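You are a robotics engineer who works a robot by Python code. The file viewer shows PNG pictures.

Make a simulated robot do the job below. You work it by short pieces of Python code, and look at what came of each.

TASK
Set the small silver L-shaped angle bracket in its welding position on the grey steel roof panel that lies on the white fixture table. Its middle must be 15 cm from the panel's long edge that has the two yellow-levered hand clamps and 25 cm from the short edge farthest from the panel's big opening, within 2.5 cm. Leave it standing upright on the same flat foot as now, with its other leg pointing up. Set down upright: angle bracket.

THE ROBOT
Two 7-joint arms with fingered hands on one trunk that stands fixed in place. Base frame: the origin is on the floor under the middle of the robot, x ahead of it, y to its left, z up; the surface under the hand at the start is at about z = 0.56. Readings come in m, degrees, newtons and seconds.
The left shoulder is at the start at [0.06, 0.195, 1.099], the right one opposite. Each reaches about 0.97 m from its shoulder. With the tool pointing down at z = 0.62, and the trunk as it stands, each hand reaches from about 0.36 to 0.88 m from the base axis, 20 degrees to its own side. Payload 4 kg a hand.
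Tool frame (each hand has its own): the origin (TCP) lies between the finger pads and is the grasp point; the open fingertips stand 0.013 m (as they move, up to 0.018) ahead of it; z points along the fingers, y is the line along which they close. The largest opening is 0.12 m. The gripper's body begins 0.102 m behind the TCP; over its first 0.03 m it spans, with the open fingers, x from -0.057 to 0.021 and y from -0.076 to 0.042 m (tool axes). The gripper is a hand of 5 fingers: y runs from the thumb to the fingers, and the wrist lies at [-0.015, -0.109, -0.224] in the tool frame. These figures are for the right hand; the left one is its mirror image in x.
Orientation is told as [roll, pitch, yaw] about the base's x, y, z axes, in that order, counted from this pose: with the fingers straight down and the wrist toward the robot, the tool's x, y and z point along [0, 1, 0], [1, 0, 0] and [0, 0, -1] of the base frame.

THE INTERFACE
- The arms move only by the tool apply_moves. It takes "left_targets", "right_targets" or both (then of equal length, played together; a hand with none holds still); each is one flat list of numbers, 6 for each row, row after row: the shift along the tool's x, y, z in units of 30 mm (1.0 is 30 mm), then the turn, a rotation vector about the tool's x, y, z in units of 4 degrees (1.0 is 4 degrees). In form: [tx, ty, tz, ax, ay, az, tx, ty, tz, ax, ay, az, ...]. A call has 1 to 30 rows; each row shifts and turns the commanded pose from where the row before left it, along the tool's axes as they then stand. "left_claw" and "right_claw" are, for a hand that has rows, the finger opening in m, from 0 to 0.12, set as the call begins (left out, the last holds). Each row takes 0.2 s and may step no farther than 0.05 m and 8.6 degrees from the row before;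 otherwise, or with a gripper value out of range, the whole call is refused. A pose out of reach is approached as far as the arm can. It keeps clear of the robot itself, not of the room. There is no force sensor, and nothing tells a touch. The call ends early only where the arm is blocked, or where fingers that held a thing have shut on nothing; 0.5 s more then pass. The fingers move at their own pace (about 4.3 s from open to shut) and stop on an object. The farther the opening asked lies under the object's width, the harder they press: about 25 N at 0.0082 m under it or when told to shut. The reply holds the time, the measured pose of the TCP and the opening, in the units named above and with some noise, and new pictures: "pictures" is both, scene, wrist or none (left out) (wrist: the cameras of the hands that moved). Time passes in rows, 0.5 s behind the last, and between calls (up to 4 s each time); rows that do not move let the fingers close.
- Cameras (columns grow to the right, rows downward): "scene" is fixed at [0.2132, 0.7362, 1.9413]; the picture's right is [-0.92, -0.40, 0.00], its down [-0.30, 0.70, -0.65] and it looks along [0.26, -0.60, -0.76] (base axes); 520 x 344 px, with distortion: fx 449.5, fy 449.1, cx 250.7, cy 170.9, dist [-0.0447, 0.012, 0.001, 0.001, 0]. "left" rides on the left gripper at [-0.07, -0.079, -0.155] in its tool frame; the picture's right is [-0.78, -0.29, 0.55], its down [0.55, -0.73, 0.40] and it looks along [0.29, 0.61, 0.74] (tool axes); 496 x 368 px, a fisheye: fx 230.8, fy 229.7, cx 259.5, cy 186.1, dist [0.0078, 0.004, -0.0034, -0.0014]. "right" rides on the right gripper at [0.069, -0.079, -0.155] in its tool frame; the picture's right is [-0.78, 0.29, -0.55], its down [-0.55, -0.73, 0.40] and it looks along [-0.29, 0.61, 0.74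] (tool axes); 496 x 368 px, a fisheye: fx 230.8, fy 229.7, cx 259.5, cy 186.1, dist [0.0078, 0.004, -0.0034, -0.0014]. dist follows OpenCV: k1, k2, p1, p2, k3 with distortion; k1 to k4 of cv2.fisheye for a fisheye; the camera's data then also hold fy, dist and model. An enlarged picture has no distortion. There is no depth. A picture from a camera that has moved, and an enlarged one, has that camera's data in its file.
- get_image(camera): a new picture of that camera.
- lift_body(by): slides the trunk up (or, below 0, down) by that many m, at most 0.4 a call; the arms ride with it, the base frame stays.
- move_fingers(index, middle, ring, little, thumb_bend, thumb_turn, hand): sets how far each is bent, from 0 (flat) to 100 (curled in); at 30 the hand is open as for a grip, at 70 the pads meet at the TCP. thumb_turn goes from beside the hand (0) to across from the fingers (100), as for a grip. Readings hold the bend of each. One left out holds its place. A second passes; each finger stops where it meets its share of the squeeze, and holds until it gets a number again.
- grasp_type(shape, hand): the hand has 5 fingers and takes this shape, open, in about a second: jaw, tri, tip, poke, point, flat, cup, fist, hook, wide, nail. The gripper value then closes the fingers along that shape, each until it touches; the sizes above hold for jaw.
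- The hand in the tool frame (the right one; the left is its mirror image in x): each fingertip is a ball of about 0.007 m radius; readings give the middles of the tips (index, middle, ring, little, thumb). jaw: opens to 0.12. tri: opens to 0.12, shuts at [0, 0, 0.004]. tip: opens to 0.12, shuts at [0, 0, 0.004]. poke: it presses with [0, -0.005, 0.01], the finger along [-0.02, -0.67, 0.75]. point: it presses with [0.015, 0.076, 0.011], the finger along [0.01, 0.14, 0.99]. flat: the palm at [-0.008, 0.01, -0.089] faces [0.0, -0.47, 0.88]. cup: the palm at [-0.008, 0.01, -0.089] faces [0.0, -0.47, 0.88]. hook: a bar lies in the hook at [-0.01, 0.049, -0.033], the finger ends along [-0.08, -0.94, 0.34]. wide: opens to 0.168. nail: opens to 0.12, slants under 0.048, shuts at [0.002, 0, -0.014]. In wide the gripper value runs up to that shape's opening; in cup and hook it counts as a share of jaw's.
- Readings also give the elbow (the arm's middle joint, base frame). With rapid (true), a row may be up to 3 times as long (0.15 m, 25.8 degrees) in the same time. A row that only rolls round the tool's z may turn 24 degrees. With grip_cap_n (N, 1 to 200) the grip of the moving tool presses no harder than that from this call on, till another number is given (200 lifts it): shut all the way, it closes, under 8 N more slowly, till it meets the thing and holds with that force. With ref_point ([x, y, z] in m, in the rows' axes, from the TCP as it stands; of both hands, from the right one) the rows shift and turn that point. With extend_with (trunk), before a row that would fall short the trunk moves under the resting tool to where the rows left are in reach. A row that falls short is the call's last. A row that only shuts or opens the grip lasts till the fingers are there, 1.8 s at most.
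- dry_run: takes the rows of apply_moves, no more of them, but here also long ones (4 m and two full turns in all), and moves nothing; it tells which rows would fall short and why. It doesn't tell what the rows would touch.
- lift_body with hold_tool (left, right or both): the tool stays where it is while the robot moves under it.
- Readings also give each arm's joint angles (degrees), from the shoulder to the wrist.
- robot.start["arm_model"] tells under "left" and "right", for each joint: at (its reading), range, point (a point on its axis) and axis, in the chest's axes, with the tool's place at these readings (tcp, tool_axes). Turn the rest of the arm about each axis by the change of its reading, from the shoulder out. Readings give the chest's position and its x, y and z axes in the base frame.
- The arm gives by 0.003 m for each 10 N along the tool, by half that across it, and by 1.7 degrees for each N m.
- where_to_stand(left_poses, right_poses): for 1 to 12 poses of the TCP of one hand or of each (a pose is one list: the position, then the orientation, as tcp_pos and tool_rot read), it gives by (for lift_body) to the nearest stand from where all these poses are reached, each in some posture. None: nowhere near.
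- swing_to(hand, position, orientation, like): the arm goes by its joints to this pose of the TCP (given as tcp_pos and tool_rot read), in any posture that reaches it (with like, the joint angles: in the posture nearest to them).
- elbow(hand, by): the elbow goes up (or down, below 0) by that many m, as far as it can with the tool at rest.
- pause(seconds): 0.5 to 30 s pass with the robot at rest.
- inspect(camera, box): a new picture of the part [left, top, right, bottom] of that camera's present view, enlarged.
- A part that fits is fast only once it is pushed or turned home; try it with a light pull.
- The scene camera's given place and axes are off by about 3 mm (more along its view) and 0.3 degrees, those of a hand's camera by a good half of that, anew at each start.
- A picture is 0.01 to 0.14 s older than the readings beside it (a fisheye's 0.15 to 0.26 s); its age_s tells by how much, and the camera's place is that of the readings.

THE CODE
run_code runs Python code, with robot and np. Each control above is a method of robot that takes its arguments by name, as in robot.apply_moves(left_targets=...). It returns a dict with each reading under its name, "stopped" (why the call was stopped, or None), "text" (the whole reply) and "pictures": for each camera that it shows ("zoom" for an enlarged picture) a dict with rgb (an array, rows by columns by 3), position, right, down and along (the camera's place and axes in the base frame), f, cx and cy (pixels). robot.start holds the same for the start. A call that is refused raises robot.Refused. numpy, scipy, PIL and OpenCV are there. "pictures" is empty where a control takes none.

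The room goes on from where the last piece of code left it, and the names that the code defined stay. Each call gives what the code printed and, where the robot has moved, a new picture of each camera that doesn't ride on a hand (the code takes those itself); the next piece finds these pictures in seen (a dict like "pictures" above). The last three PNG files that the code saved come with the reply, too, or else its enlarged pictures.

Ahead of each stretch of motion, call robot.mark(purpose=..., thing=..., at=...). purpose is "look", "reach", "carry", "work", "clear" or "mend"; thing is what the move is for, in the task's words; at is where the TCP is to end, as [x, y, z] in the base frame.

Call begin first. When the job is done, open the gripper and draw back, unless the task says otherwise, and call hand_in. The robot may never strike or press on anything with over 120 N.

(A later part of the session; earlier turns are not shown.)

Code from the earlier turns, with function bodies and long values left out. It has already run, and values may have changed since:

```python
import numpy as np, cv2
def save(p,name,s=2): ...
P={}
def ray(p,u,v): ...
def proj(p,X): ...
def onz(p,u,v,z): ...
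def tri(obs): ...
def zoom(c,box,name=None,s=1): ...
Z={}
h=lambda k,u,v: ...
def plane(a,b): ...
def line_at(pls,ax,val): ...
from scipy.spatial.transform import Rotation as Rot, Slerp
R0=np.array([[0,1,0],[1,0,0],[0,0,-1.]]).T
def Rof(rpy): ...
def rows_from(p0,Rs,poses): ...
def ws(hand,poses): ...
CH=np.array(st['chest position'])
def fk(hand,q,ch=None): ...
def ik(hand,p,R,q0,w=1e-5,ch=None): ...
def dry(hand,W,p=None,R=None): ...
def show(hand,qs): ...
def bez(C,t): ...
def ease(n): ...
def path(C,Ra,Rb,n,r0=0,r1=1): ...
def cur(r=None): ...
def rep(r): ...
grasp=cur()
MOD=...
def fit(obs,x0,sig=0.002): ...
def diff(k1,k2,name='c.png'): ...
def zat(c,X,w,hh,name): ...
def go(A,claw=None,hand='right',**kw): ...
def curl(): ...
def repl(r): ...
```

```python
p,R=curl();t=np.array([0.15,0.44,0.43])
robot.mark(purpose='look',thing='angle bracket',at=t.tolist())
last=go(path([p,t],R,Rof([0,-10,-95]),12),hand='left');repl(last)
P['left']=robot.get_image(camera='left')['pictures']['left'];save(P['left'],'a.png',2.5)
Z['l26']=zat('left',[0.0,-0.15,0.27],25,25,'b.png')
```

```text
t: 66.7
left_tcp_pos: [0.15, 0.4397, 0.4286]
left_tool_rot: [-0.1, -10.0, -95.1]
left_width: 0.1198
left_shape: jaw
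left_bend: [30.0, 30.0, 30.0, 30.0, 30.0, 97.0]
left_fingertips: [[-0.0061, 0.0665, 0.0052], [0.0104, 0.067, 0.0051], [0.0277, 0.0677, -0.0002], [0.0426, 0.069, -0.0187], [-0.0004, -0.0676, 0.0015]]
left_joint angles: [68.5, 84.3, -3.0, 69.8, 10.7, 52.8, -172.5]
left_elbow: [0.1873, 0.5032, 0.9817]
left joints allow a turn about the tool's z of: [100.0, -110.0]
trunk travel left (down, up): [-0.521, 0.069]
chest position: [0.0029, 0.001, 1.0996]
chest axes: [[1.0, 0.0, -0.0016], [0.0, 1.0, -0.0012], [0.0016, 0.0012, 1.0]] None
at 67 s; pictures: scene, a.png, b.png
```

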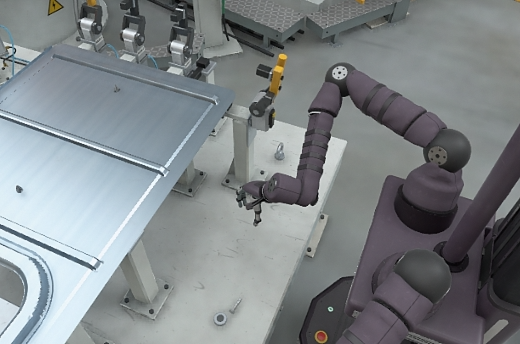

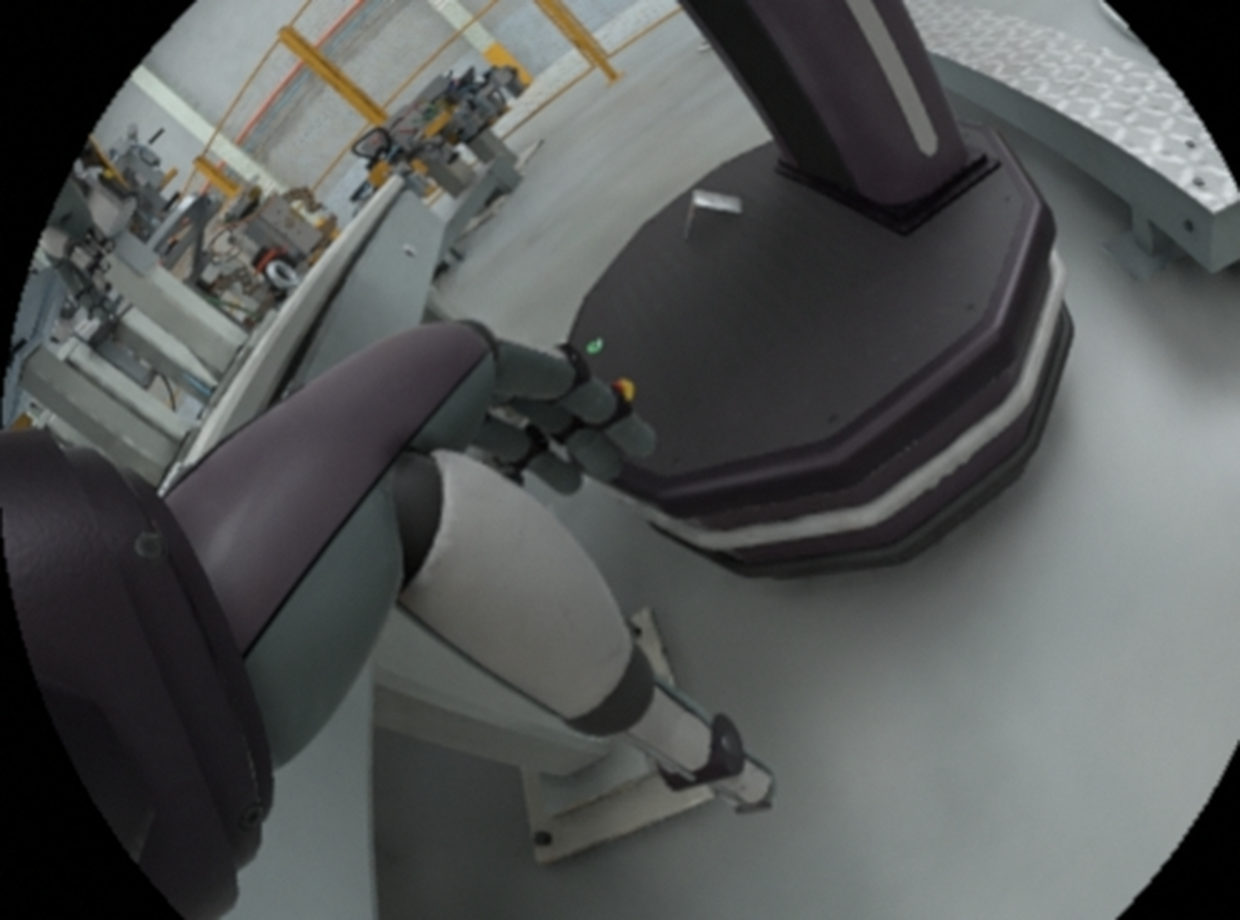

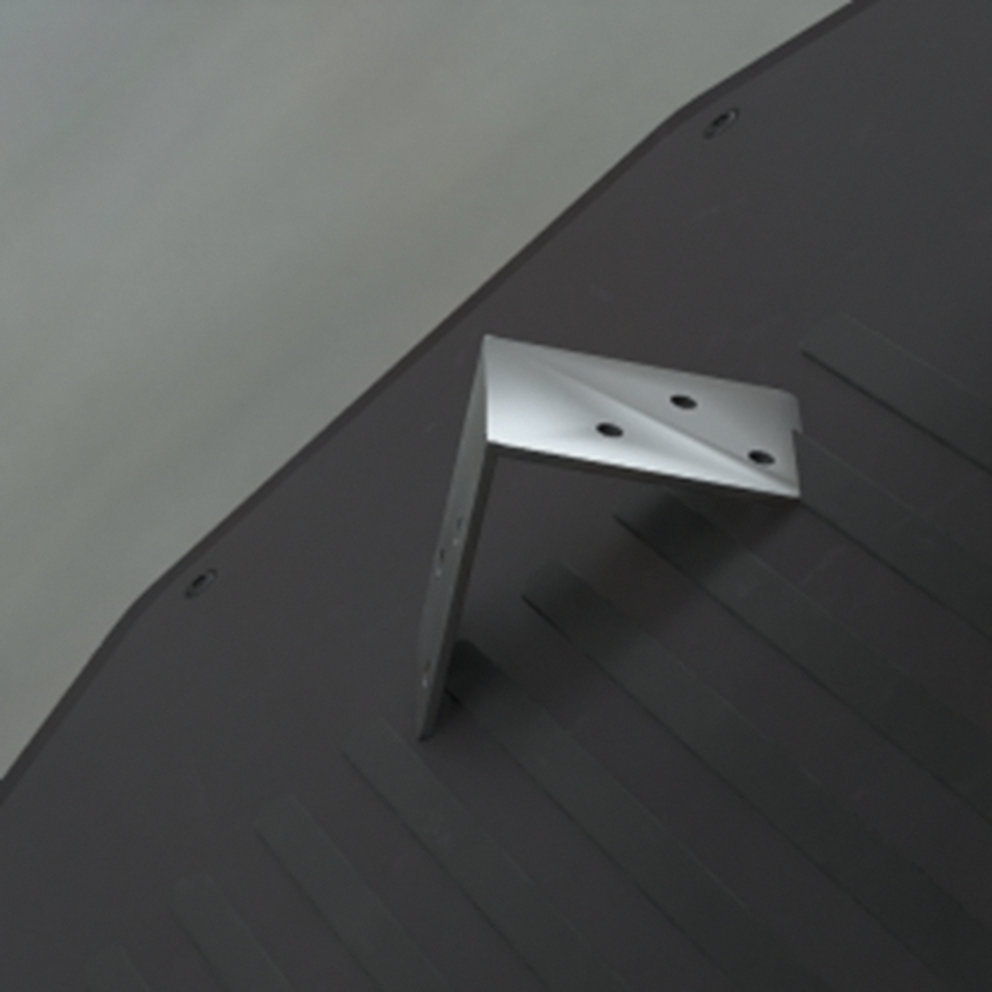

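```python
MOD.update(Au=[-0.001,-0.0088,0.050],Bu=[-0.001,-0.0088,0.022],Cu=[-0.001,0.0072,0.036],Ab=[0.0494,-0.0088,0],Bb=[0.0212,-0.0088,0],Cb=[0.0355,0.0072,0])
obs=[('l26','H1',488,441),('l26','H2',486,335),('l26','T1',800,498),('l26','T2',799,391),('l26','F1',422,743),('l26','Au',761,457),('l26','Bu',610,430),('l26','Cu',683,402),('l26','Ab',426,674),
('r25','Ab',500,863),('r25','Cb',524,887),('r25','Bb',513,933),('r25','F1',484,847),('r25','F2',523,833),('r25','H2',559,982)]
u=np.array([.707,0,-.707]);w=np.array([-.707,0,-.707])
e0=Rot.from_matrix(np.stack([u,np.cross(w,u),w],1)).as_euler('xyz',degrees=True)
xb,e=fit(obs,np.r_[0.01,-0.14,0.295,e0]);Rb=Rot.from_euler('xyz',xb[3:6],degrees=True).as_matrix();print(xb,e);print('u,v,w',Rb.T)
print({n:(xb[:3]+Rb@MOD[n]).round(4).tolist() for n in ('H1','H2','F1','F2','T1','T2')})
gp,gR=grasp
for n,o in dict(iDIP=[h('r5',490,82),h('s6',473,400),h('l6',423,508)],tIP=[h('r5',425,568),h('s6',622,219),h('l6',722,513)],iPIP=[h('s6',422,351),h('l6',380,471)],iMCP=[h('s6',374,170),h('l6',412,372)]).items():
    X,e=tri(o);print(n,gR.T@(X-gp),e)
print('column',[onz(P['left'],u/2.5,v/2.5,0.255) for u,v in [(778,168),(905,233),(1000,160)]])
for z in (0.82,0.86,0.9): print('chest top',[onz(P['scene'],u/2.5,v/2.5,z) for u,v in [(968,438),(865,775),(1235,530)]])
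for ro in (-45,-35,-25,-15):
    print(ro,[ws('right',[[0.01,-0.14,z,ro,0,85]]) for z in (0.27,0.275,0.28,0.285,0.29)])
```

```text
[  0.0032  -0.1366   0.2926 181.9204  45.5818 -21.2321   0.0144  -0.0035
  -0.0062  -0.0016   0.0004   0.0007] 1.4512360097578425
u,v,w [[ 0.6524 -0.2535 -0.7143]
 [-0.3843 -0.9229 -0.0235]
 [-0.6533  0.2898 -0.6995]]
{'H1': [0.0103, -0.1179, 0.2937], 'H2': [-0.0051, -0.1548, 0.2928], 'F1': [0.0476, -0.1329, 0.2512], 'F2': [0.0326, -0.1689, 0.2503], 'T1': [-0.028, -0.102, 0.2517], 'T2': [-0.0426, -0.1371, 0.2508]}
iDIP [ 0.0204  0.0316 -0.0099] [0.0007, 0.0013, 0.0016]
tIP [ 0.0103 -0.0338 -0.0199] [0.0012, 0.0014, 0.0018]
iPIP [ 0.0205  0.0409 -0.0353] [0.0008, 0.0008]
iMCP [ 0.0116  0.0321 -0.0903] [0.0006, 0.0006]
column [array([-0.1272, -0.1472,  0.255 ]), array([-0.1159,  0.1343,  0.255 ]), array([-0.2525,  0.1347,  0.255 ])]
chest top [array([ 0.1771, -0.3058,  0.82  ]), array([0.1767, 0.1944, 0.82  ]), array([-0.1593, -0.2899,  0.82  ])]
chest top [array([ 0.1784, -0.2686,  0.86  ]), array([0.178 , 0.2137, 0.86  ]), array([-0.146 , -0.2533,  0.86  ])]
chest top [array([ 0.1797, -0.2314,  0.9   ]), array([0.1793, 0.233 , 0.9   ]), array([-0.1327, -0.2167,  0.9   ])]
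-45 ['by: None', 'by: None', 'by: -0.2', 'by: -0.1', 'by: -0.1']
-35 ['by: None', 'by: None', 'by: -0.1', 'by: -0.1', 'by: -0.1']
-25 ['by: None', 'by: -0.1', 'by: -0.1', 'by: -0.1', 'by: -0.1']
-15 ['by: None', 'by: -0.1', 'by: -0.1', 'by: -0.1', 'by: -0.1']
at 67 s; pictures: scene
```

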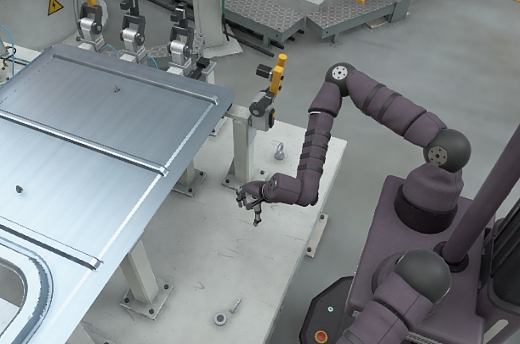

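```python
for ro in (-30,-20,-10,0):
    print(ro,[ws('right',[[0.003,-0.137,z,ro,0,67]]) for z in (0.28,0.288,0.35)])
for o in ([60,0,-90],[60,0,-70],[35,0,-90],[35,0,-70],[40,0,-80],[30,0,-60]):
    print(o,ws('right',[[0.86,-0.107,0.97]+o,[0.885,-0.107,1.03]+o]))
p,R=cur();t=np.array([0.16,-0.36,0.60])
A=path([p,[0.46,-0.22,0.72],[0.28,-0.40,0.70],t],R,Rof([0,0,67]),20,0,0.85)
print(robot.dry_run(right_targets=rows_from(p,R,A))['text'])
q=np.array(last['right_joint angles']);qs=[]
for a,Q in A:
    q,e=ik('right',a,Q,q);qs.append(q)
show('right',qs[::2]+qs[-1:])
ch=CH-[0,0,0.15]
for a,Q in path([t-[0,0,0.15],[0.003,-0.137,0.40],[0.003,-0.137,0.288]],Rof([0,0,67]),Rof([-18,0,67]),8):
    q,e=ik('right',a,Q,q,ch=ch);print(q.round(0),round(e,4),fk('right',q,ch)[2][[3,5]].round(3).tolist())
```

```text
-30 ['by: -0.1', 'by: -0.1', 'by: 0.0']
-20 ['by: -0.1', 'by: -0.1', 'by: 0.0']
-10 ['by: -0.1', 'by: -0.1', 'by: 0.0']
0 ['by: -0.1', 'by: -0.1', 'by: 0.0']
[60, 0, -90] by: 0.0
[60, 0, -70] by: 0.0
[35, 0, -90] by: None
[35, 0, -70] by: 0.0
[40, 0, -80] by: 0.0
[30, 0, -60] by: 0.0
right hand would fall short: row 6, 7, 8, 9, 10, 11, 12, 13, 14, 15, 16, 17, 18, 19, 20 (row 6: joint 5 at its end (1 is at the shoulder); short by 0.004 m and 1.0 degrees; another posture of the arm reaches the last pose; with extend_with the robot looks for a place from which the rows are in reach)
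right fingertips at the last pose, as now bent (base frame): [[0.168, -0.318, 0.596], [0.184, -0.325, 0.596], [0.178, -0.379, 0.667], [0.189, -0.385, 0.675], [0.143, -0.4, 0.597]]
[  26.   72.   40.  127. -135.   84.  146.] tcp [ 0.544 -0.041  0.757] tip [ 0.598 -0.103  0.755] wr [ 0.428 -0.016  0.976] el [ 0.379 -0.345  1.131] [  8.  -0. -35.]
[  32.   68.   37.  133. -144.   77.  141.] tcp [ 0.526 -0.076  0.75 ] tip [ 0.589 -0.129  0.749] wr [ 0.406 -0.066  0.968] el [ 0.356 -0.383  1.143] [  8.  -1. -27.]
[  42.   62.   31.  138. -158.   66.  134.] tcp [ 0.498 -0.123  0.741] tip [ 0.571 -0.162  0.741] wr [ 0.377 -0.134  0.958] el [ 0.316 -0.432  1.159] [  7.  -1. -15.]
[  83.   92.   53.  142. -164.   70.   75.] tcp [ 0.461 -0.178  0.731] tip [ 0.541 -0.197  0.73 ] wr [ 0.349 -0.215  0.95 ] el [ 0.134 -0.508  0.95 ] [ 6. -1.  0.]
[  97.   81.   51.  144. -161.   48.   57.] tcp [ 0.415 -0.233  0.717] tip [ 0.497 -0.231  0.718] wr [ 0.31  -0.294  0.935] el [ 0.049 -0.536  1.007] [ 4. -2. 16.]
[ 102.   65.   45.  142. -156.   22.   41.] tcp [ 0.362 -0.285  0.701] tip [ 0.44  -0.26   0.703] wr [ 0.277 -0.368  0.92 ] el [ 0.018 -0.546  1.104] [ 3. -2. 32.]
[  99.   52.   33.  137. -158.    0.   30.] tcp [ 0.305 -0.328  0.681] tip [ 0.374 -0.282  0.683] wr [ 0.244 -0.425  0.902] el [ 0.033 -0.539  1.176] [ 1. -1. 48.]
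[  94.   48.   21.  132. -164.  -13.   20.] tcp [ 0.25  -0.355  0.657] tip [ 0.305 -0.294  0.658] wr [ 0.213 -0.46   0.88 ] el [ 0.051 -0.535  1.197] [ 0. -0. 62.]
[  95.   50.   14.  130. -164.  -15.   10.] tcp [ 0.202 -0.365  0.631] tip [ 0.252 -0.3    0.631] wr [ 0.174 -0.471  0.854] el [ 0.042 -0.537  1.187] [ 0.  0. 67.]
[  99.   53.   12.  129. -164.  -13.    4.] tcp [ 0.17  -0.363  0.608] tip [ 0.219 -0.297  0.608] wr [ 0.141 -0.469  0.831] el [ 0.02  -0.54   1.167] [ 0.  0. 67.]
[ 100.   54.   12.  129. -164.  -13.    2.] tcp [ 0.16 -0.36  0.6 ] tip [ 0.21  -0.294  0.6  ] wr [ 0.131 -0.466  0.824] el [ 0.013 -0.54   1.159] [ 0. -0. 67.]
[ 105.   56.   13.  132. -164.   -8.   -2.] 0.0 [[-0.012, -0.538, 0.997], [0.113, -0.444, 0.669]]
[ 113.   61.   14.  135. -164.   -2.  -11.] 0.0 [[-0.058, -0.528, 0.974], [0.083, -0.409, 0.661]]
[ 123.   68.   13.  138. -164.    6.  -24.] 0.0 [[-0.12, -0.5, 0.942], [0.045, -0.366, 0.648]]
[ 129.   74.   10.  137. -164.    8.  -34.] 0.0108 [[-0.155, -0.474, 0.913], [0.015, -0.331, 0.625]]
[ 129.   79.    5.  131. -164.    5.  -39.] 0.0296 [[-0.16, -0.465, 0.883], [-0.01, -0.309, 0.591]]
[ 129.   85.    1.  124. -164.    1.  -43.] 0.0431 [[-0.163, -0.452, 0.85], [-0.032, -0.29, 0.551]]
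[ 104.   94.  -10.  126.  -61.  -38. -133.] 0.0 [[-0.031, -0.49, 0.775], [-0.084, -0.22, 0.53]]
[ 106.   97.  -10.  121.  -65.  -38. -131.] 0.0 [[-0.039, -0.477, 0.759], [-0.09, -0.216, 0.505]]
at 67 s; pictures: scene
```

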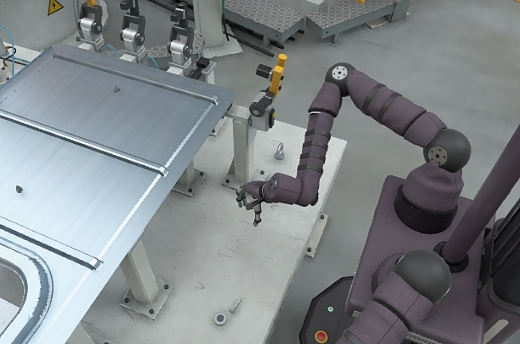

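```python
def showc(hand,qs,ch):
    for q in qs:
        a,A,pts=fk(hand,q,ch)
        print(q.round(0),'tcp',a.round(3),'wr',pts[5].round(3),'el',pts[3].round(3),Rot.from_matrix(A@R0.T).as_euler('xyz',degrees=True).round(0))
ch=CH-[0,0,0.13]
for j3 in (-30,-10,10,30):
    q=np.array([106+j3*0.7,97,j3,121,-65,-38,-131.])
    q,e=ik('right',np.array([0.003,-0.137,0.288]),Rof([-18,0,67]),q,ch=ch);qs=[q]
    for a,Q in path([[0.003,-0.137,0.288],[0.003,-0.137,0.40],[0.12,-0.36,0.43]],Rof([-18,0,67]),Rof([-18,0,67]),4):
        q,e=ik('right',a,Q,q,ch=ch);qs.append(q)
    showc('right',qs,ch);print()
qn=np.array(last['right_joint angles'])
qS,e=ik('right',np.array([0.12,-0.36,0.56]),Rof([-18,0,67]),np.array([90,60,0,125,-100,-25,-80.]));print(qS,e)
showc('right',[qn+(qS-qn)*t for t in np.linspace(0,1,11)],CH)
for o in ([60,0,-70],[38,0,-70]):
  for s0 in ([10,61,47,67,-98,60,100.],[-20,55,0,70,-40,40,100.]):
    q,e=ik('right',np.array([0.87,-0.107,1.0]),Rof(o),np.array(s0));showc('right',[q],CH)
```

```text
[  95.  103.  -16.  116.  -64.  -48. -122.] tcp [ 0.003 -0.137  0.288] wr [-0.09  -0.216  0.505] el [ 0.02  -0.469  0.748] [-18.   0.  67.]
[  93.   95.  -16.  128.  -63.  -50. -125.] tcp [ 0.012 -0.154  0.343] wr [-0.081 -0.232  0.56 ] el [ 0.032 -0.498  0.788] [-18.  -0.  67.]
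[  87.   79.  -15.  137.  -67.  -46. -117.] tcp [ 0.049 -0.225  0.396] wr [-0.044 -0.303  0.613] el [ 0.067 -0.536  0.876] [-18.   0.  67.]
[ 82.  66. -14. 137. -77. -42. -99.] tcp [ 0.093 -0.308  0.421] wr [-0.    -0.387  0.639] el [ 0.096 -0.547  0.956] [-18.   0.  67.]
[ 79.  61. -15. 134. -86. -41. -85.] tcp [ 0.12 -0.36  0.43] wr [ 0.027 -0.439  0.647] el [ 0.112 -0.544  0.99 ] [-18.   0.  67.]

[ 104.  100.  -11.  117.  -66.  -39. -127.] tcp [ 0.003 -0.137  0.288] wr [-0.09  -0.216  0.505] el [-0.028 -0.47   0.764] [-18.   0.  67.]
[ 101.   92.  -12.  128.  -63.  -41. -130.] tcp [ 0.012 -0.154  0.343] wr [-0.081 -0.232  0.56 ] el [-0.017 -0.499  0.805] [-18.  -0.  67.]
[  97.   77.   -8.  137.  -66.  -37. -122.] tcp [ 0.049 -0.225  0.396] wr [-0.044 -0.303  0.613] el [ 0.012 -0.537  0.892] [-18.   0.  67.]
[  93.   64.   -5.  137.  -78.  -31. -102.] tcp [ 0.093 -0.308  0.421] wr [-0.    -0.387  0.639] el [ 0.037 -0.548  0.967] [-18.   0.  67.]
[ 90.  59.  -5. 134. -89. -31. -85.] tcp [ 0.12 -0.36  0.43] wr [ 0.027 -0.439  0.647] el [ 0.057 -0.547  0.998] [-18.   0.  67.]

[ 113.   98.   -6.  117.  -66.  -30. -133.] tcp [ 0.003 -0.137  0.288] wr [-0.09  -0.216  0.505] el [-0.077 -0.461  0.779] [-18.   0.  67.]
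[ 110.   90.   -6.  127.  -62.  -32. -136.] tcp [ 0.012 -0.154  0.343] wr [-0.081 -0.232  0.56 ] el [-0.065 -0.491  0.821] [-18.  -0.  67.]
[ 107.   75.   -1.  137.  -63.  -27. -129.] tcp [ 0.049 -0.225  0.396] wr [-0.044 -0.303  0.613] el [-0.041 -0.528  0.905] [-18.   0.  67.]
[ 107.   64.    7.  137.  -77.  -19. -107.] tcp [ 0.093 -0.308  0.421] wr [-0.    -0.387  0.639] el [-0.033 -0.536  0.973] [-18.   0.  67.]
[101.  59.   4. 134. -94. -22. -85.] tcp [ 0.12 -0.36  0.43] wr [ 0.027 -0.439  0.647] el [ 0.002 -0.543  1.   ] [-18.   0.  67.]

[ 120.   97.   -2.  116.  -65.  -22. -140.] tcp [ 0.003 -0.137  0.288] wr [-0.09  -0.216  0.505] el [-0.116 -0.446  0.791] [-18.  -0.  67.]
[ 117.   89.   -2.  127.  -60.  -25. -143.] tcp [ 0.012 -0.154  0.343] wr [-0.081 -0.232  0.56 ] el [-0.103 -0.478  0.832] [-18.  -0.  67.]
[ 114.   75.    5.  136.  -58.  -20. -136.] tcp [ 0.049 -0.225  0.396] wr [-0.044 -0.303  0.613] el [-0.08  -0.515  0.911] [-18.   0.  67.]
[ 120.   66.   21.  136.  -60.   -4. -127.] tcp [ 0.093 -0.308  0.421] wr [-0.    -0.387  0.639] el [-0.099 -0.511  0.97 ] [-18.   0.  67.]
[ 125.   66.   34.  133.  -57.    8. -126.] tcp [ 0.12 -0.36  0.43] wr [ 0.027 -0.439  0.647] el [-0.117 -0.501  0.979] [-18.   0.  67.]

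[ 95.4163  58.868   -0.3828 134.1731 -91.5406 -26.6087 -85.3347] 1.7916120124791632e-06
[  24.   73.   42.  125. -132.   86.  148.] tcp [ 0.549 -0.031  0.76 ] wr [ 0.434 -0.002  0.979] el [ 0.384 -0.333  1.128] [  9.  -0. -38.]
[  32.   72.   37.  126. -128.   74.  124.] tcp [ 0.499 -0.091  0.7  ] wr [ 0.444 -0.063  0.941] el [ 0.365 -0.373  1.12 ] [ -5.  11. -24.]
[  39.   70.   33.  127. -124.   63.  101.] tcp [ 0.441 -0.146  0.657] wr [ 0.441 -0.127  0.905] el [ 0.34  -0.411  1.114] [ -9.  25. -10.]
[  46.   69.   29.  128. -120.   52.   78.] tcp [ 0.381 -0.191  0.626] wr [ 0.425 -0.19   0.871] el [ 0.31  -0.445  1.11 ] [-3. 36.  8.]
[  53.   67.   25.  129. -116.   41.   54.] tcp [ 0.324 -0.227  0.603] wr [ 0.396 -0.25   0.84 ] el [ 0.277 -0.474  1.107] [11. 39. 30.]
[  60.   66.   21.  130. -112.   29.   31.] tcp [ 0.273 -0.253  0.585] wr [ 0.354 -0.306  0.814] el [ 0.239 -0.5    1.105] [21. 32. 47.]
[  67.   65.   16.  131. -108.   18.    8.] tcp [ 0.23  -0.271  0.57 ] wr [ 0.302 -0.354  0.794] el [ 0.2   -0.52   1.106] [24. 21. 57.]
[  74.   63.   12.  131. -104.    7.  -15.] tcp [ 0.196 -0.285  0.559] wr [ 0.241 -0.393  0.779] el [ 0.158 -0.535  1.109] [20. 10. 61.]
[  81.   62.    8.  132. -100.   -4.  -39.] tcp [ 0.17  -0.301  0.553] wr [ 0.173 -0.421  0.771] el [ 0.115 -0.544  1.113] [11.  1. 64.]
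[ 88.  60.   4. 133. -96. -15. -62.] tcp [ 0.147 -0.325  0.552] wr [ 0.101 -0.436  0.771] el [ 0.072 -0.548  1.12 ] [-3. -3. 66.]
[ 95.  59.  -0. 134. -92. -27. -85.] tcp [ 0.12 -0.36  0.56] wr [ 0.027 -0.439  0.777] el [ 0.029 -0.546  1.13 ] [-18.  -0.  67.]
[  24.   72.   53.   85. -150.   70.  172.] tcp [ 0.87  -0.107  1.   ] wr [ 0.644 -0.074  1.099] el [ 0.385 -0.328  1.14 ] [ 60.   0. -70.]
[-51.  90. -75.  78.   3.   0. 136.] tcp [ 0.87  -0.107  1.   ] wr [ 0.644 -0.074  1.099] el [0.311 0.045 1.172] [ 60.   0. -70.]
[   9.   65.   42.   72. -116.   69.  148.] tcp [ 0.87  -0.107  1.   ] wr [ 0.692 -0.056  1.167] el [ 0.391 -0.263  1.203] [ 38.   0. -70.]
[-35.  65. -38.  70. -50.  30. 141.] tcp [ 0.87  -0.107  1.   ] wr [ 0.692 -0.056  1.167] el [ 0.342 -0.074  1.275] [ 38.   0. -70.]
at 67 s; pictures: none, as the robot has not moved
```

```python
tS=np.array([0.15,-0.39,0.66])
qS,e=ik('right',tS,Rof([-15,0,67]),np.array([88,48,-5,133,-95,-25,-75.]));print(qS,e)
qs=[qn+(qS-qn)*t for t in np.linspace(0,1,11)];showc('right',qs,CH)
ok=all(fk('right',q)[0][2]>0.645 or fk('right',q)[0][0]<0.30 for q in qs) and e<1e-3
print(ok)
if ok:
    robot.mark(purpose='mend',thing='angle bracket',at=[0.003,-0.137,0.288])
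    last=robot.swing_to(hand='right',position=tS.tolist(),orientation=[-15,0,67],like=[float(v) for v in qS]);rep(last)
    assert not last['stopped']
    last=robot.lift_body(by=-0.13);print(last['text'])
    p,R=cur();Rk=Rof([-18,0,67])
    A=path([p,[0.0,-0.16,0.46],[-0.002,-0.135,0.345]],R,Rk,12)+[(np.array([0.003,-0.137,0.286]),Rk)]
    print(robot.dry_run(right_targets=rows_from(p,R,A))['text'])
    P['left']=robot.get_image(camera='left')['pictures']['left'];save(P['left'],'a.png',2)
    Z['l27']=zat('left',[0.0,-0.14,0.27],22,22,'b.png')
    P['right']=robot.get_image(camera='right')['pictures']['right']
    Z['r27']=zat('right',[0.0,-0.14,0.27],35,35,'c.png')
```

```text
[  84.2659   39.4718   -7.6509  143.2292 -106.2161  -31.214   -61.7599] 2.239807735130368e-06
[  24.   73.   42.  125. -132.   86.  148.] tcp [ 0.549 -0.031  0.76 ] wr [ 0.434 -0.002  0.979] el [ 0.384 -0.333  1.128] [  9.  -0. -38.]
[  30.   70.   37.  127. -130.   74.  127.] tcp [ 0.507 -0.09   0.711] wr [ 0.441 -0.062  0.95 ] el [ 0.365 -0.371  1.134] [ -3.   9. -24.]
[  36.   66.   32.  129. -127.   62.  106.] tcp [ 0.457 -0.148  0.675] wr [ 0.437 -0.126  0.923] el [ 0.341 -0.405  1.14 ] [ -9.  21. -10.]
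[  42.   63.   27.  131. -124.   51.   85.] tcp [ 0.403 -0.201  0.651] wr [ 0.423 -0.189  0.899] el [ 0.314 -0.436  1.148] [-6. 31.  5.]
[  48.   60.   22.  132. -122.   39.   64.] tcp [ 0.349 -0.245  0.635] wr [ 0.397 -0.251  0.879] el [ 0.284 -0.462  1.158] [ 3. 36. 24.]
[  54.   56.   17.  134. -119.   27.   43.] tcp [ 0.297 -0.28   0.625] wr [ 0.36  -0.31   0.864] el [ 0.251 -0.484  1.169] [13. 34. 41.]
[  60.   53.   12.  136. -117.   16.   22.] tcp [ 0.252 -0.306  0.621] wr [ 0.314 -0.362  0.855] el [ 0.216 -0.501  1.181] [18. 26. 53.]
[  66.   50.    7.  138. -114.    4.    1.] tcp [ 0.214 -0.325  0.621] wr [ 0.259 -0.406  0.852] el [ 0.181 -0.513  1.195] [17. 16. 60.]
[  72.   46.    2.  140. -111.   -8.  -20.] tcp [ 0.186 -0.341  0.627] wr [ 0.199 -0.44   0.855] el [ 0.146 -0.519  1.21 ] [10.  7. 63.]
[  78.   43.   -3.  141. -109.  -20.  -41.] tcp [ 0.166 -0.362  0.639] wr [ 0.134 -0.462  0.864] el [ 0.112 -0.52   1.227] [-1.  1. 66.]
[  84.   39.   -8.  143. -106.  -31.  -62.] tcp [ 0.15 -0.39  0.66] wr [ 0.068 -0.473  0.88 ] el [ 0.08  -0.516  1.245] [-15.   0.  67.]
False
at 67 s; pictures: none, as the robot has not moved
```

```python
robot.mark(purpose='mend',thing='angle bracket',at=[0.003,-0.137,0.288])
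last=robot.swing_to(hand='right',position=tS.tolist(),orientation=[-15,0,67],like=[float(v) for v in qS]);rep(last)
assert not last['stopped']
last=robot.lift_body(by=-0.13);print(last['text'])
p,R=cur();Rk=Rof([-18,0,67])
A=path([p,[0.0,-0.16,0.46],[-0.002,-0.135,0.345]],R,Rk,12)+[(np.array([0.003,-0.137,0.286]),Rk)]
print(robot.dry_run(right_targets=rows_from(p,R,A))['text'])
P['left']=robot.get_image(camera='left')['pictures']['left'];save(P['left'],'a.png',2)
Z['l27']=zat('left',[0.0,-0.14,0.27],22,22,'b.png')
P['right']=robot.get_image(camera='right')['pictures']['right']
Z['r27']=zat('right',[0.0,-0.14,0.27],35,35,'c.png')
```

```text
t: 71.8
right_tcp_pos: [0.15, -0.3897, 0.6614]
right_tool_rot: [-15.1, 0.1, 66.8]
right_width: 0.0702
right_shape: tri
right_bend: [46.0, 47.0, 95.0, 96.0, 46.0, 99.0]
right_fingertips: [[0.0093, 0.0417, 0.0051], [-0.0084, 0.0421, 0.0046], [-0.024, -0.0104, -0.0658], [-0.0374, -0.0109, -0.0739], [0.0002, -0.0428, 0.0046]]
right_joint angles: [83.7, 39.3, -8.3, 143.5, -105.5, -31.8, -62.4]
right_elbow: [0.0812, -0.5162, 1.2487]
trunk travel left (down, up): [-0.521, 0.069]
chest position: [0.0006, 0.0001, 1.0979]
chest axes: [[1.0, 0.0, -0.0004], [0.0, 1.0, -0.0002], [0.0004, 0.0002, 1.0]] None
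t: 74.1
left_tcp_pos: [0.1497, 0.4407, 0.3009]
left_tool_rot: [0.0, -10.0, -95.1]
left_width: 0.1198
left_shape: jaw
left_bend: [30.0, 30.0, 30.0, 30.0, 30.0, 97.0]
left_fingertips: [[-0.0061, 0.0665, 0.0052], [0.0104, 0.067, 0.0051], [0.0277, 0.0677, -0.0002], [0.0426, 0.069, -0.0187], [-0.0004, -0.0676, 0.0015]]
left_joint angles: [68.6, 84.1, -2.8, 70.1, 10.4, 52.8, -172.2]
left_elbow: [0.1867, 0.5077, 0.8539]
right_tcp_pos: [0.1507, -0.3897, 0.5318]
right_tool_rot: [-15.1, 0.1, 66.8]
right_width: 0.0702
right_shape: tri
right_bend: [46.0, 47.0, 95.0, 96.0, 46.0, 99.0]
right_fingertips: [[0.0093, 0.0417, 0.0051], [-0.0084, 0.0421, 0.0046], [-0.024, -0.0104, -0.0658], [-0.0374, -0.0109, -0.0739], [0.0002, -0.0428, 0.0046]]
right_joint angles: [82.7, 39.4, -9.2, 143.5, -105.1, -32.4, -62.6]
right_elbow: [0.0882, -0.5141, 1.1159]
trunk travel left (down, up): [-0.391, 0.199]
chest position: [-0.0004, -0.0006, 0.9679]
chest axes: [[1.0, 0.0, -0.0004], [0.0, 1.0, -0.0001], [0.0004, 0.0001, 1.0]]
right hand would fall short: row 4, 5, 6, 7, 8, 9 (row 4: joint 1, 4 at its end (1 is at the shoulder); short by 0.013 m and 1.0 degrees; another posture of the arm reaches the last pose; with extend_with the robot looks for a place from which the rows are in reach)
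right fingertips at the last pose, as now bent (base frame): [[0.011, -0.096, 0.277], [0.027, -0.103, 0.283], [0.0, -0.148, 0.355], [0.008, -0.153, 0.367], [-0.014, -0.178, 0.281]]
at 76 s; pictures: scene, a.png, b.png, c.png
```

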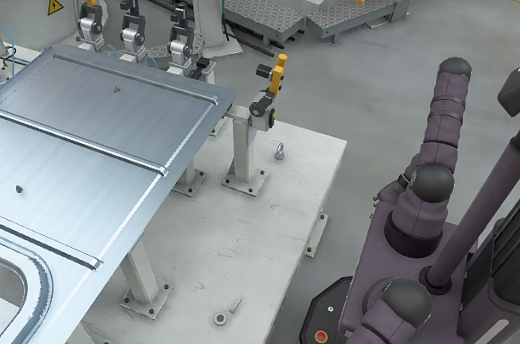

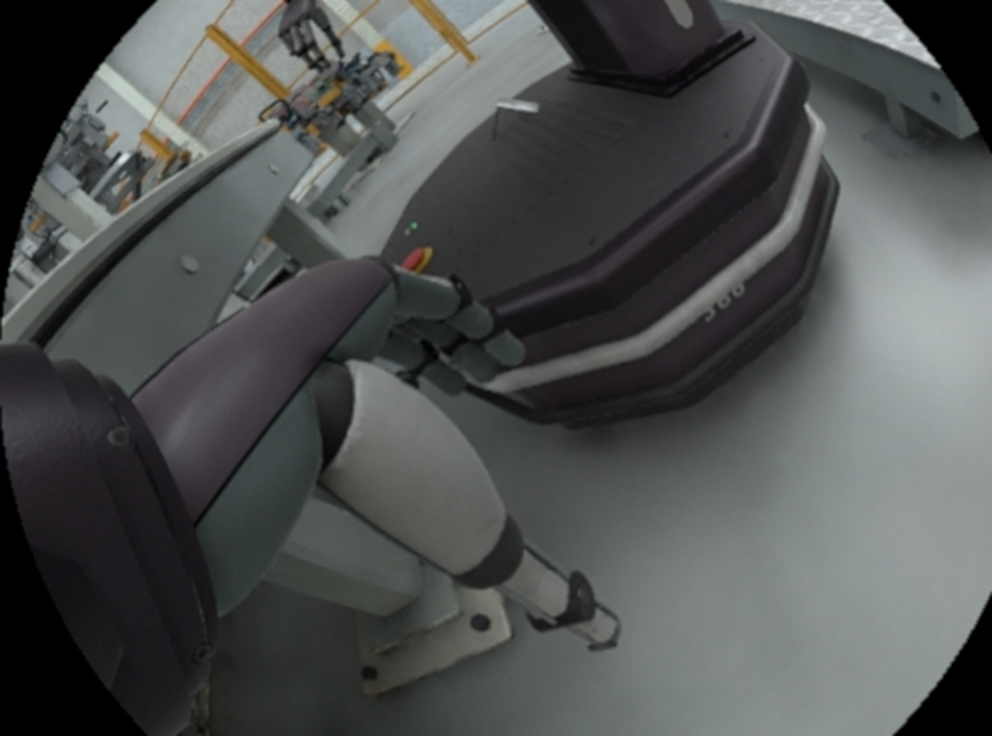

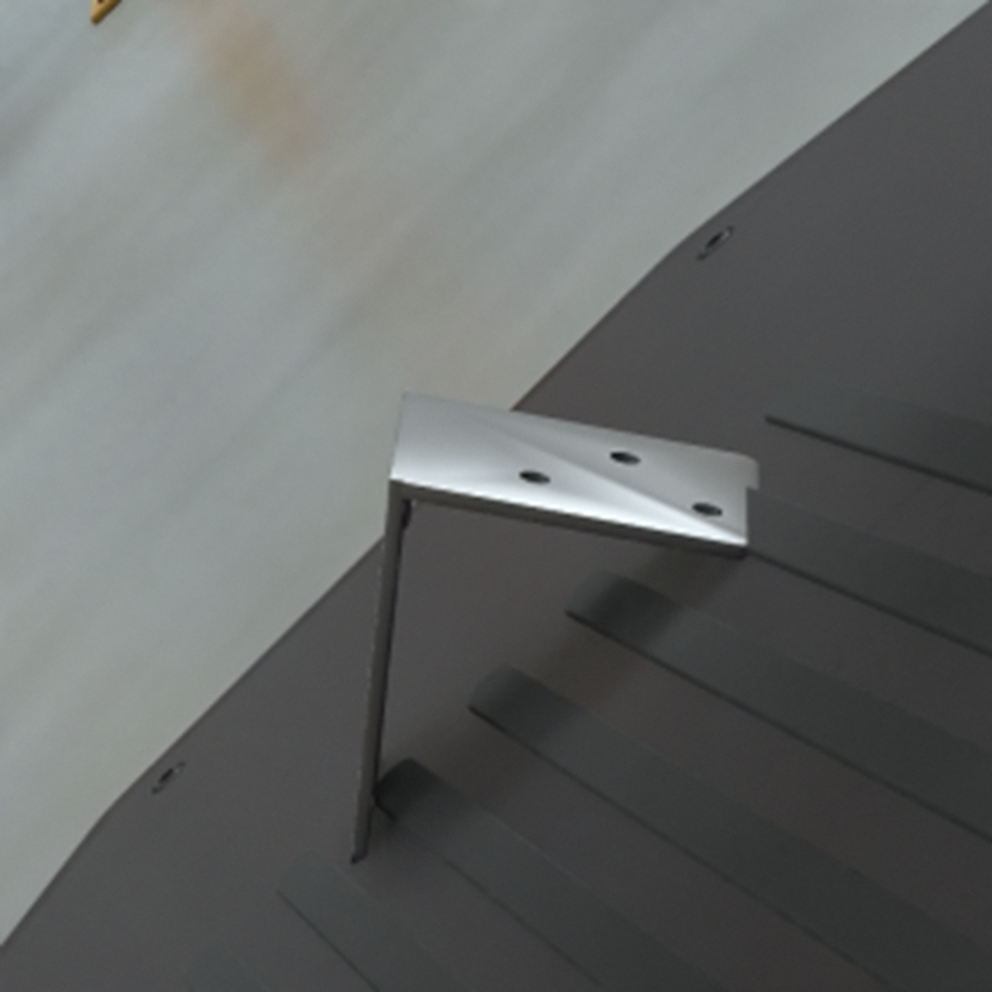

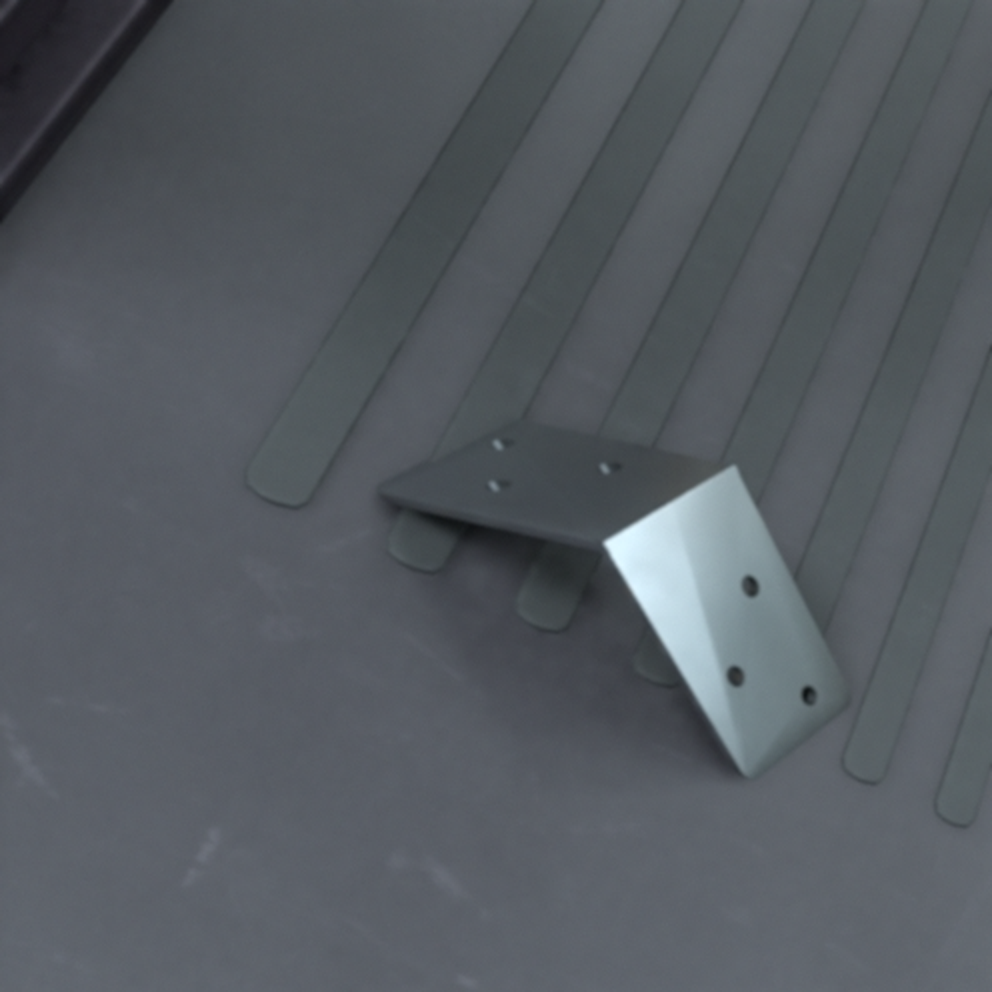

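```python
pts=dict(H1=[('l27',391,478),('r27',734,465)],H2=[('l27',405,393),('r27',603,542)],Au=[('l27',707,510),('r27',503,443)],Bu=[('l27',535,477),('r27',609,467)],Cu=[('l27',625,457),('r27',498,485)],
 T1=[('l27',748,548),('r27',519,418)],T2=[('l27',760,458),('r27',374,490)],F1=[('l27',352,862),('r27',852,702)])
T={n:tri([h(*a) for a in o]) for n,o in pts.items()}
for n in T: print(n,T[n])
print(np.linalg.norm(T['H1'][0]-T['H2'][0]),np.linalg.norm(T['H1'][0]-T['T1'][0]),np.linalg.norm(T['H1'][0]-T['F1'][0]))
obs=[(k,n,u,v) for n,o in pts.items() for k,u,v in o]+[('r27','F2',748,781),('r27','Ab',809,695),('r27','Bb',750,586),('r27','Cb',736,676)]
xb,e=fit(obs,xb[:6]);Rb=Rot.from_euler('xyz',xb[3:6],degrees=True).as_matrix();print(xb,e);print('u,v,w',Rb.T)
print({n:(xb[:3]+Rb@MOD[n]).round(4).tolist() for n in ('H1','H2','F1','F2','T1','T2')})
for mid in ([0.10,-0.34,0.38],[0.06,-0.28,0.40],[0.12,-0.36,0.35]):
    A=path([p,mid,[0.0,-0.14,0.335]],R,Rk,14)+[(np.array([0.003,-0.137,0.284]),Rk)]
    print(robot.dry_run(right_targets=rows_from(p,R,A))['text'][:200])
```

```text
H1 (array([ 0.012 , -0.1109,  0.2961]), [0.0007, 0.0007])
H2 (array([-0.0019, -0.1482,  0.2956]), [0.0009, 0.0009])
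Au (array([-0.0258, -0.1098,  0.2603]), [0.001, 0.001])
Bu (array([-0.0073, -0.1167,  0.2801]), [0.0009, 0.0009])
Cu (array([-0.0225, -0.1285,  0.27  ]), [0.0009, 0.0009])
T1 (array([-0.026 , -0.0971,  0.2554]), [0.0011, 0.0011])
T2 (array([-0.0409, -0.1335,  0.2539]), [0.0005, 0.0005])
F1 (array([ 0.0506, -0.1267,  0.2546]), [0.0004, 0.0004])
0.03979949514722144 0.05735975670857494 0.05881500625558881
[  0.0051  -0.1345   0.3001 181.1248  45.1206 -20.0013  -0.0007  -0.002
   0.0052   0.0001   0.0002  -0.0006] 0.9381054615145212
u,v,w [[ 0.6631 -0.2414 -0.7086]
 [-0.355  -0.9347 -0.0139]
 [-0.659   0.2608 -0.7055]]
{'H1': [0.0116, -0.1156, 0.3011], 'H2': [-0.0026, -0.153, 0.3005], 'F1': [0.0495, -0.1299, 0.2589], 'F2': [0.0357, -0.1663, 0.2584], 'T1': [-0.027, -0.1014, 0.2587], 'T2': [-0.0405, -0.1369, 0.2582]}
every row is in reach
right fingertips at the last pose, as now bent (base frame): [[0.011, -0.096, 0.276], [0.027, -0.102, 0.281], [0.0, -0.147, 0.353], [0.008, -0.152, 0.365], [-0.014, -0.177, 0.279
every row is in reach
right fingertips at the last pose, as now bent (base frame): [[0.011, -0.096, 0.276], [0.027, -0.102, 0.281], [0.0, -0.147, 0.353], [0.008, -0.152, 0.365], [-0.014, -0.177, 0.279
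every row is in reach
right fingertips at the last pose, as now bent (base frame): [[0.011, -0.096, 0.275], [0.027, -0.102, 0.281], [0.0, -0.147, 0.353], [0.008, -0.152, 0.365], [-0.014, -0.177, 0.279
at 76 s; pictures: scene
```

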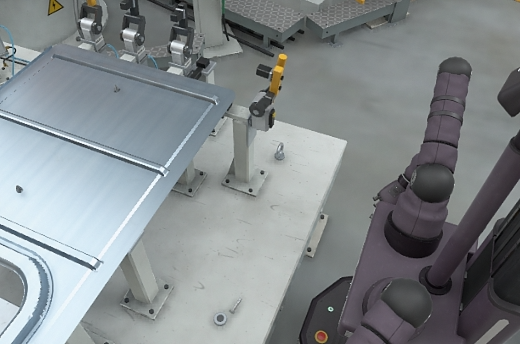

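```python
last=robot.grasp_type(shape='tip',hand='right')
p,R=cur();Rk=Rof([-18,0,69.4])
last=go(path([p,[0.06,-0.28,0.40],[0.001,-0.130,0.33]],R,Rk,14),claw=0.062);rep(last)
P['right']=robot.get_image(camera='right')['pictures']['right']
Z['l28']=zat('left',[0.0,-0.13,0.30],24,24,'b.png')
Z['r28']=zat('right',[0.003,-0.13,0.30],70,70,'c.png')
```

```text
t: 81.6
right_tcp_pos: [-0.0012, -0.1309, 0.3299]
right_tool_rot: [-17.9, -0.2, 69.4]
right_width: 0.0605
right_shape: tip
right_bend: [50.0, 93.0, 95.0, 96.0, 50.0, 100.0]
right_fingertips: [[-0.0005, 0.0386, 0.0052], [-0.0082, -0.0072, -0.0557], [-0.0236, -0.0103, -0.0656], [-0.037, -0.0112, -0.0736], [0.0002, -0.0387, 0.0042]]
right_joint angles: [99.8, 96.6, -13.7, 124.7, -62.7, -42.9, -131.9]
right_elbow: [-0.0079, -0.4871, 0.781]
right joints allow a turn about the tool's z of: [10.0, -80.0]
trunk travel left (down, up): [-0.391, 0.199]
chest position: [-0.0008, -0.0001, 0.9677]
chest axes: [[1.0, 0.0, 0.0], [0.0, 1.0, -0.0006], [0.0, 0.0006, 1.0]] None
at 82 s; pictures: scene, b.png, c.png
```

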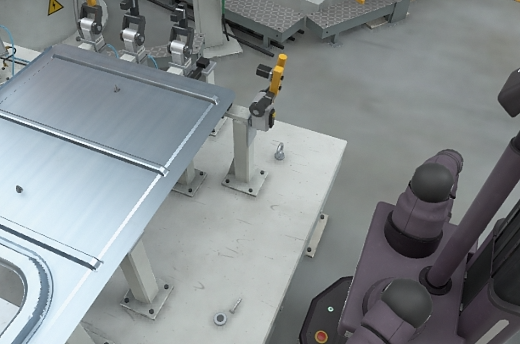

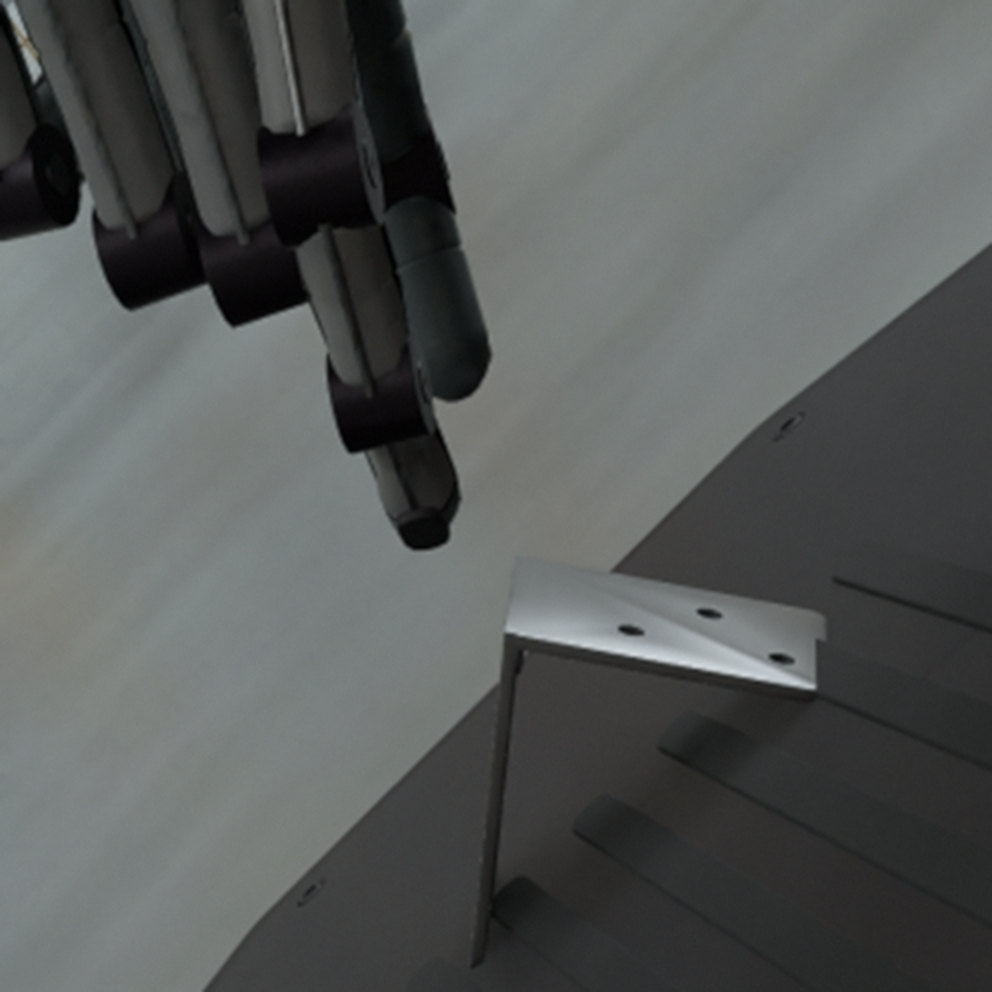

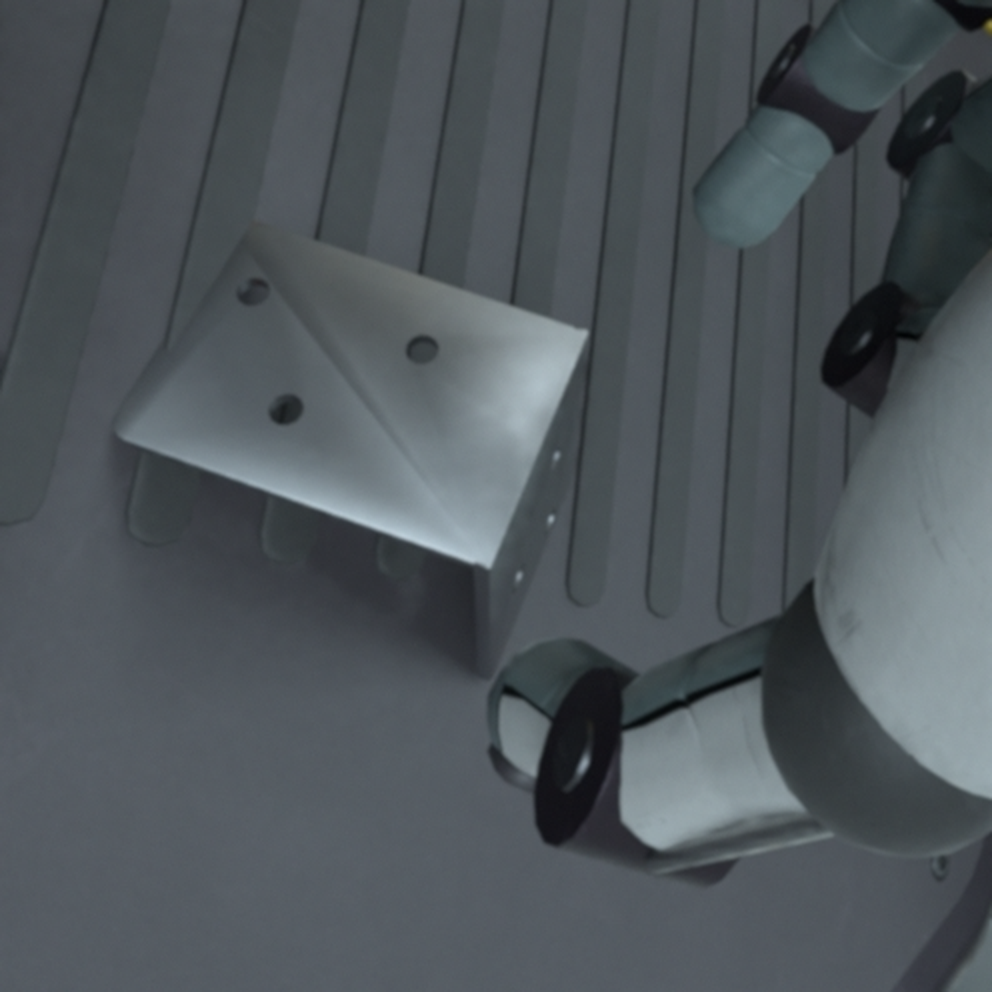

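```python
pts=dict(H1=[('l28',506,632),('r28',589,331)],H2=[('l28',518,556),('r28',492,569)],Au=[('l28',781,659),('r28',254,291)],Bu=[('l28',630,630),('r28',422,349)],Cu=[('l28',709,612),('r28',286,408)],
 it=[('l28',424,503),('r28',738,203)],tt=[('l28',454,363),('r28',560,708)])
T={n:tri([h(*a) for a in o]) for n,o in pts.items()}
for n in T: print(n,T[n])
p,R=cur();ft=np.array(last['right_fingertips'])
tips=[p+R@ft[0],p+R@ft[4]];print(tips)
for k in ('l28','r28'): print(k,proj(Z[k],tips)*2+.5)
for k,X,px in (('r28',tips[0],45),('r28',tips[1],70),('l28',tips[1],38)): print(px/2/Z[k]['f']*((X-Z[k]['position'])@Z[k]['along']))
d=T['H1'][0]-T['H2'][0];print(np.degrees(np.arctan2(d[1],d[0])),np.linalg.norm(d),(T['H1'][0]+T['H2'][0])/2)
```

```text
H1 (array([ 0.0136, -0.11  ,  0.2962]), [0.0009, 0.0009])
H2 (array([-0.0001, -0.1479,  0.2959]), [0.0011, 0.0011])
Au (array([-0.0242, -0.1089,  0.2601]), [0.0002, 0.0002])
Bu (array([-0.0056, -0.1159,  0.2802]), [0.0004, 0.0004])
Cu (array([-0.0209, -0.1274,  0.27  ]), [0.0004, 0.0004])
it (array([ 0.0153, -0.0925,  0.3236]), [0.0014, 0.0014])
tt (array([-0.0112, -0.1652,  0.3235]), [0.0018, 0.0018])
[array([ 0.0143, -0.0955,  0.3252]), array([-0.0138, -0.1675,  0.3257])]
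l28 [[410.7836 487.0634]
 [444.9351 339.5761]]
r28 [[732.1792 214.743 ]
 [540.3542 724.7869]]
0.006818549964465497
0.008160889117584226
0.0070514671572439935
70.1466683948367 0.04030720668558467 [ 0.0068 -0.129   0.296 ]
at 82 s; pictures: none, as the robot has not moved
```

```python
p,R=cur()
last=go(path([p,p+[0.005,0.0,-0.0365]],R,R,5),claw=0.05);rep(last)
P['right']=robot.get_image(camera='right')['pictures']['right']
Z['l29']=zat('left',[0.0,-0.13,0.29],20,20,'b.png')
Z['r29']=zat('right',[0.003,-0.13,0.29],75,75,'c.png')
```

```text
t: 83.2
right_tcp_pos: [0.0044, -0.1285, 0.2923]
right_tool_rot: [-18.0, -0.2, 69.6]
right_width: 0.0499
right_shape: tip
right_bend: [53.0, 93.0, 95.0, 96.0, 55.0, 100.0]
right_fingertips: [[0.0005, 0.0316, 0.004], [-0.0082, -0.0072, -0.0557], [-0.0236, -0.0103, -0.0656], [-0.037, -0.0112, -0.0736], [0.0001, -0.0326, 0.004]]
right_joint angles: [99.8, 100.9, -12.5, 117.7, -63.8, -41.1, -128.5]
right_elbow: [-0.0059, -0.4737, 0.7583]
right joints allow a turn about the tool's z of: [10.0, -70.0]
trunk travel left (down, up): [-0.391, 0.199]
chest position: [-0.0008, -0.0001, 0.9677]
chest axes: [[1.0, 0.0, 0.0], [0.0, 1.0, -0.0007], [0.0, 0.0007, 1.0]] None
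at 84 s; pictures: scene, b.png, c.png
```

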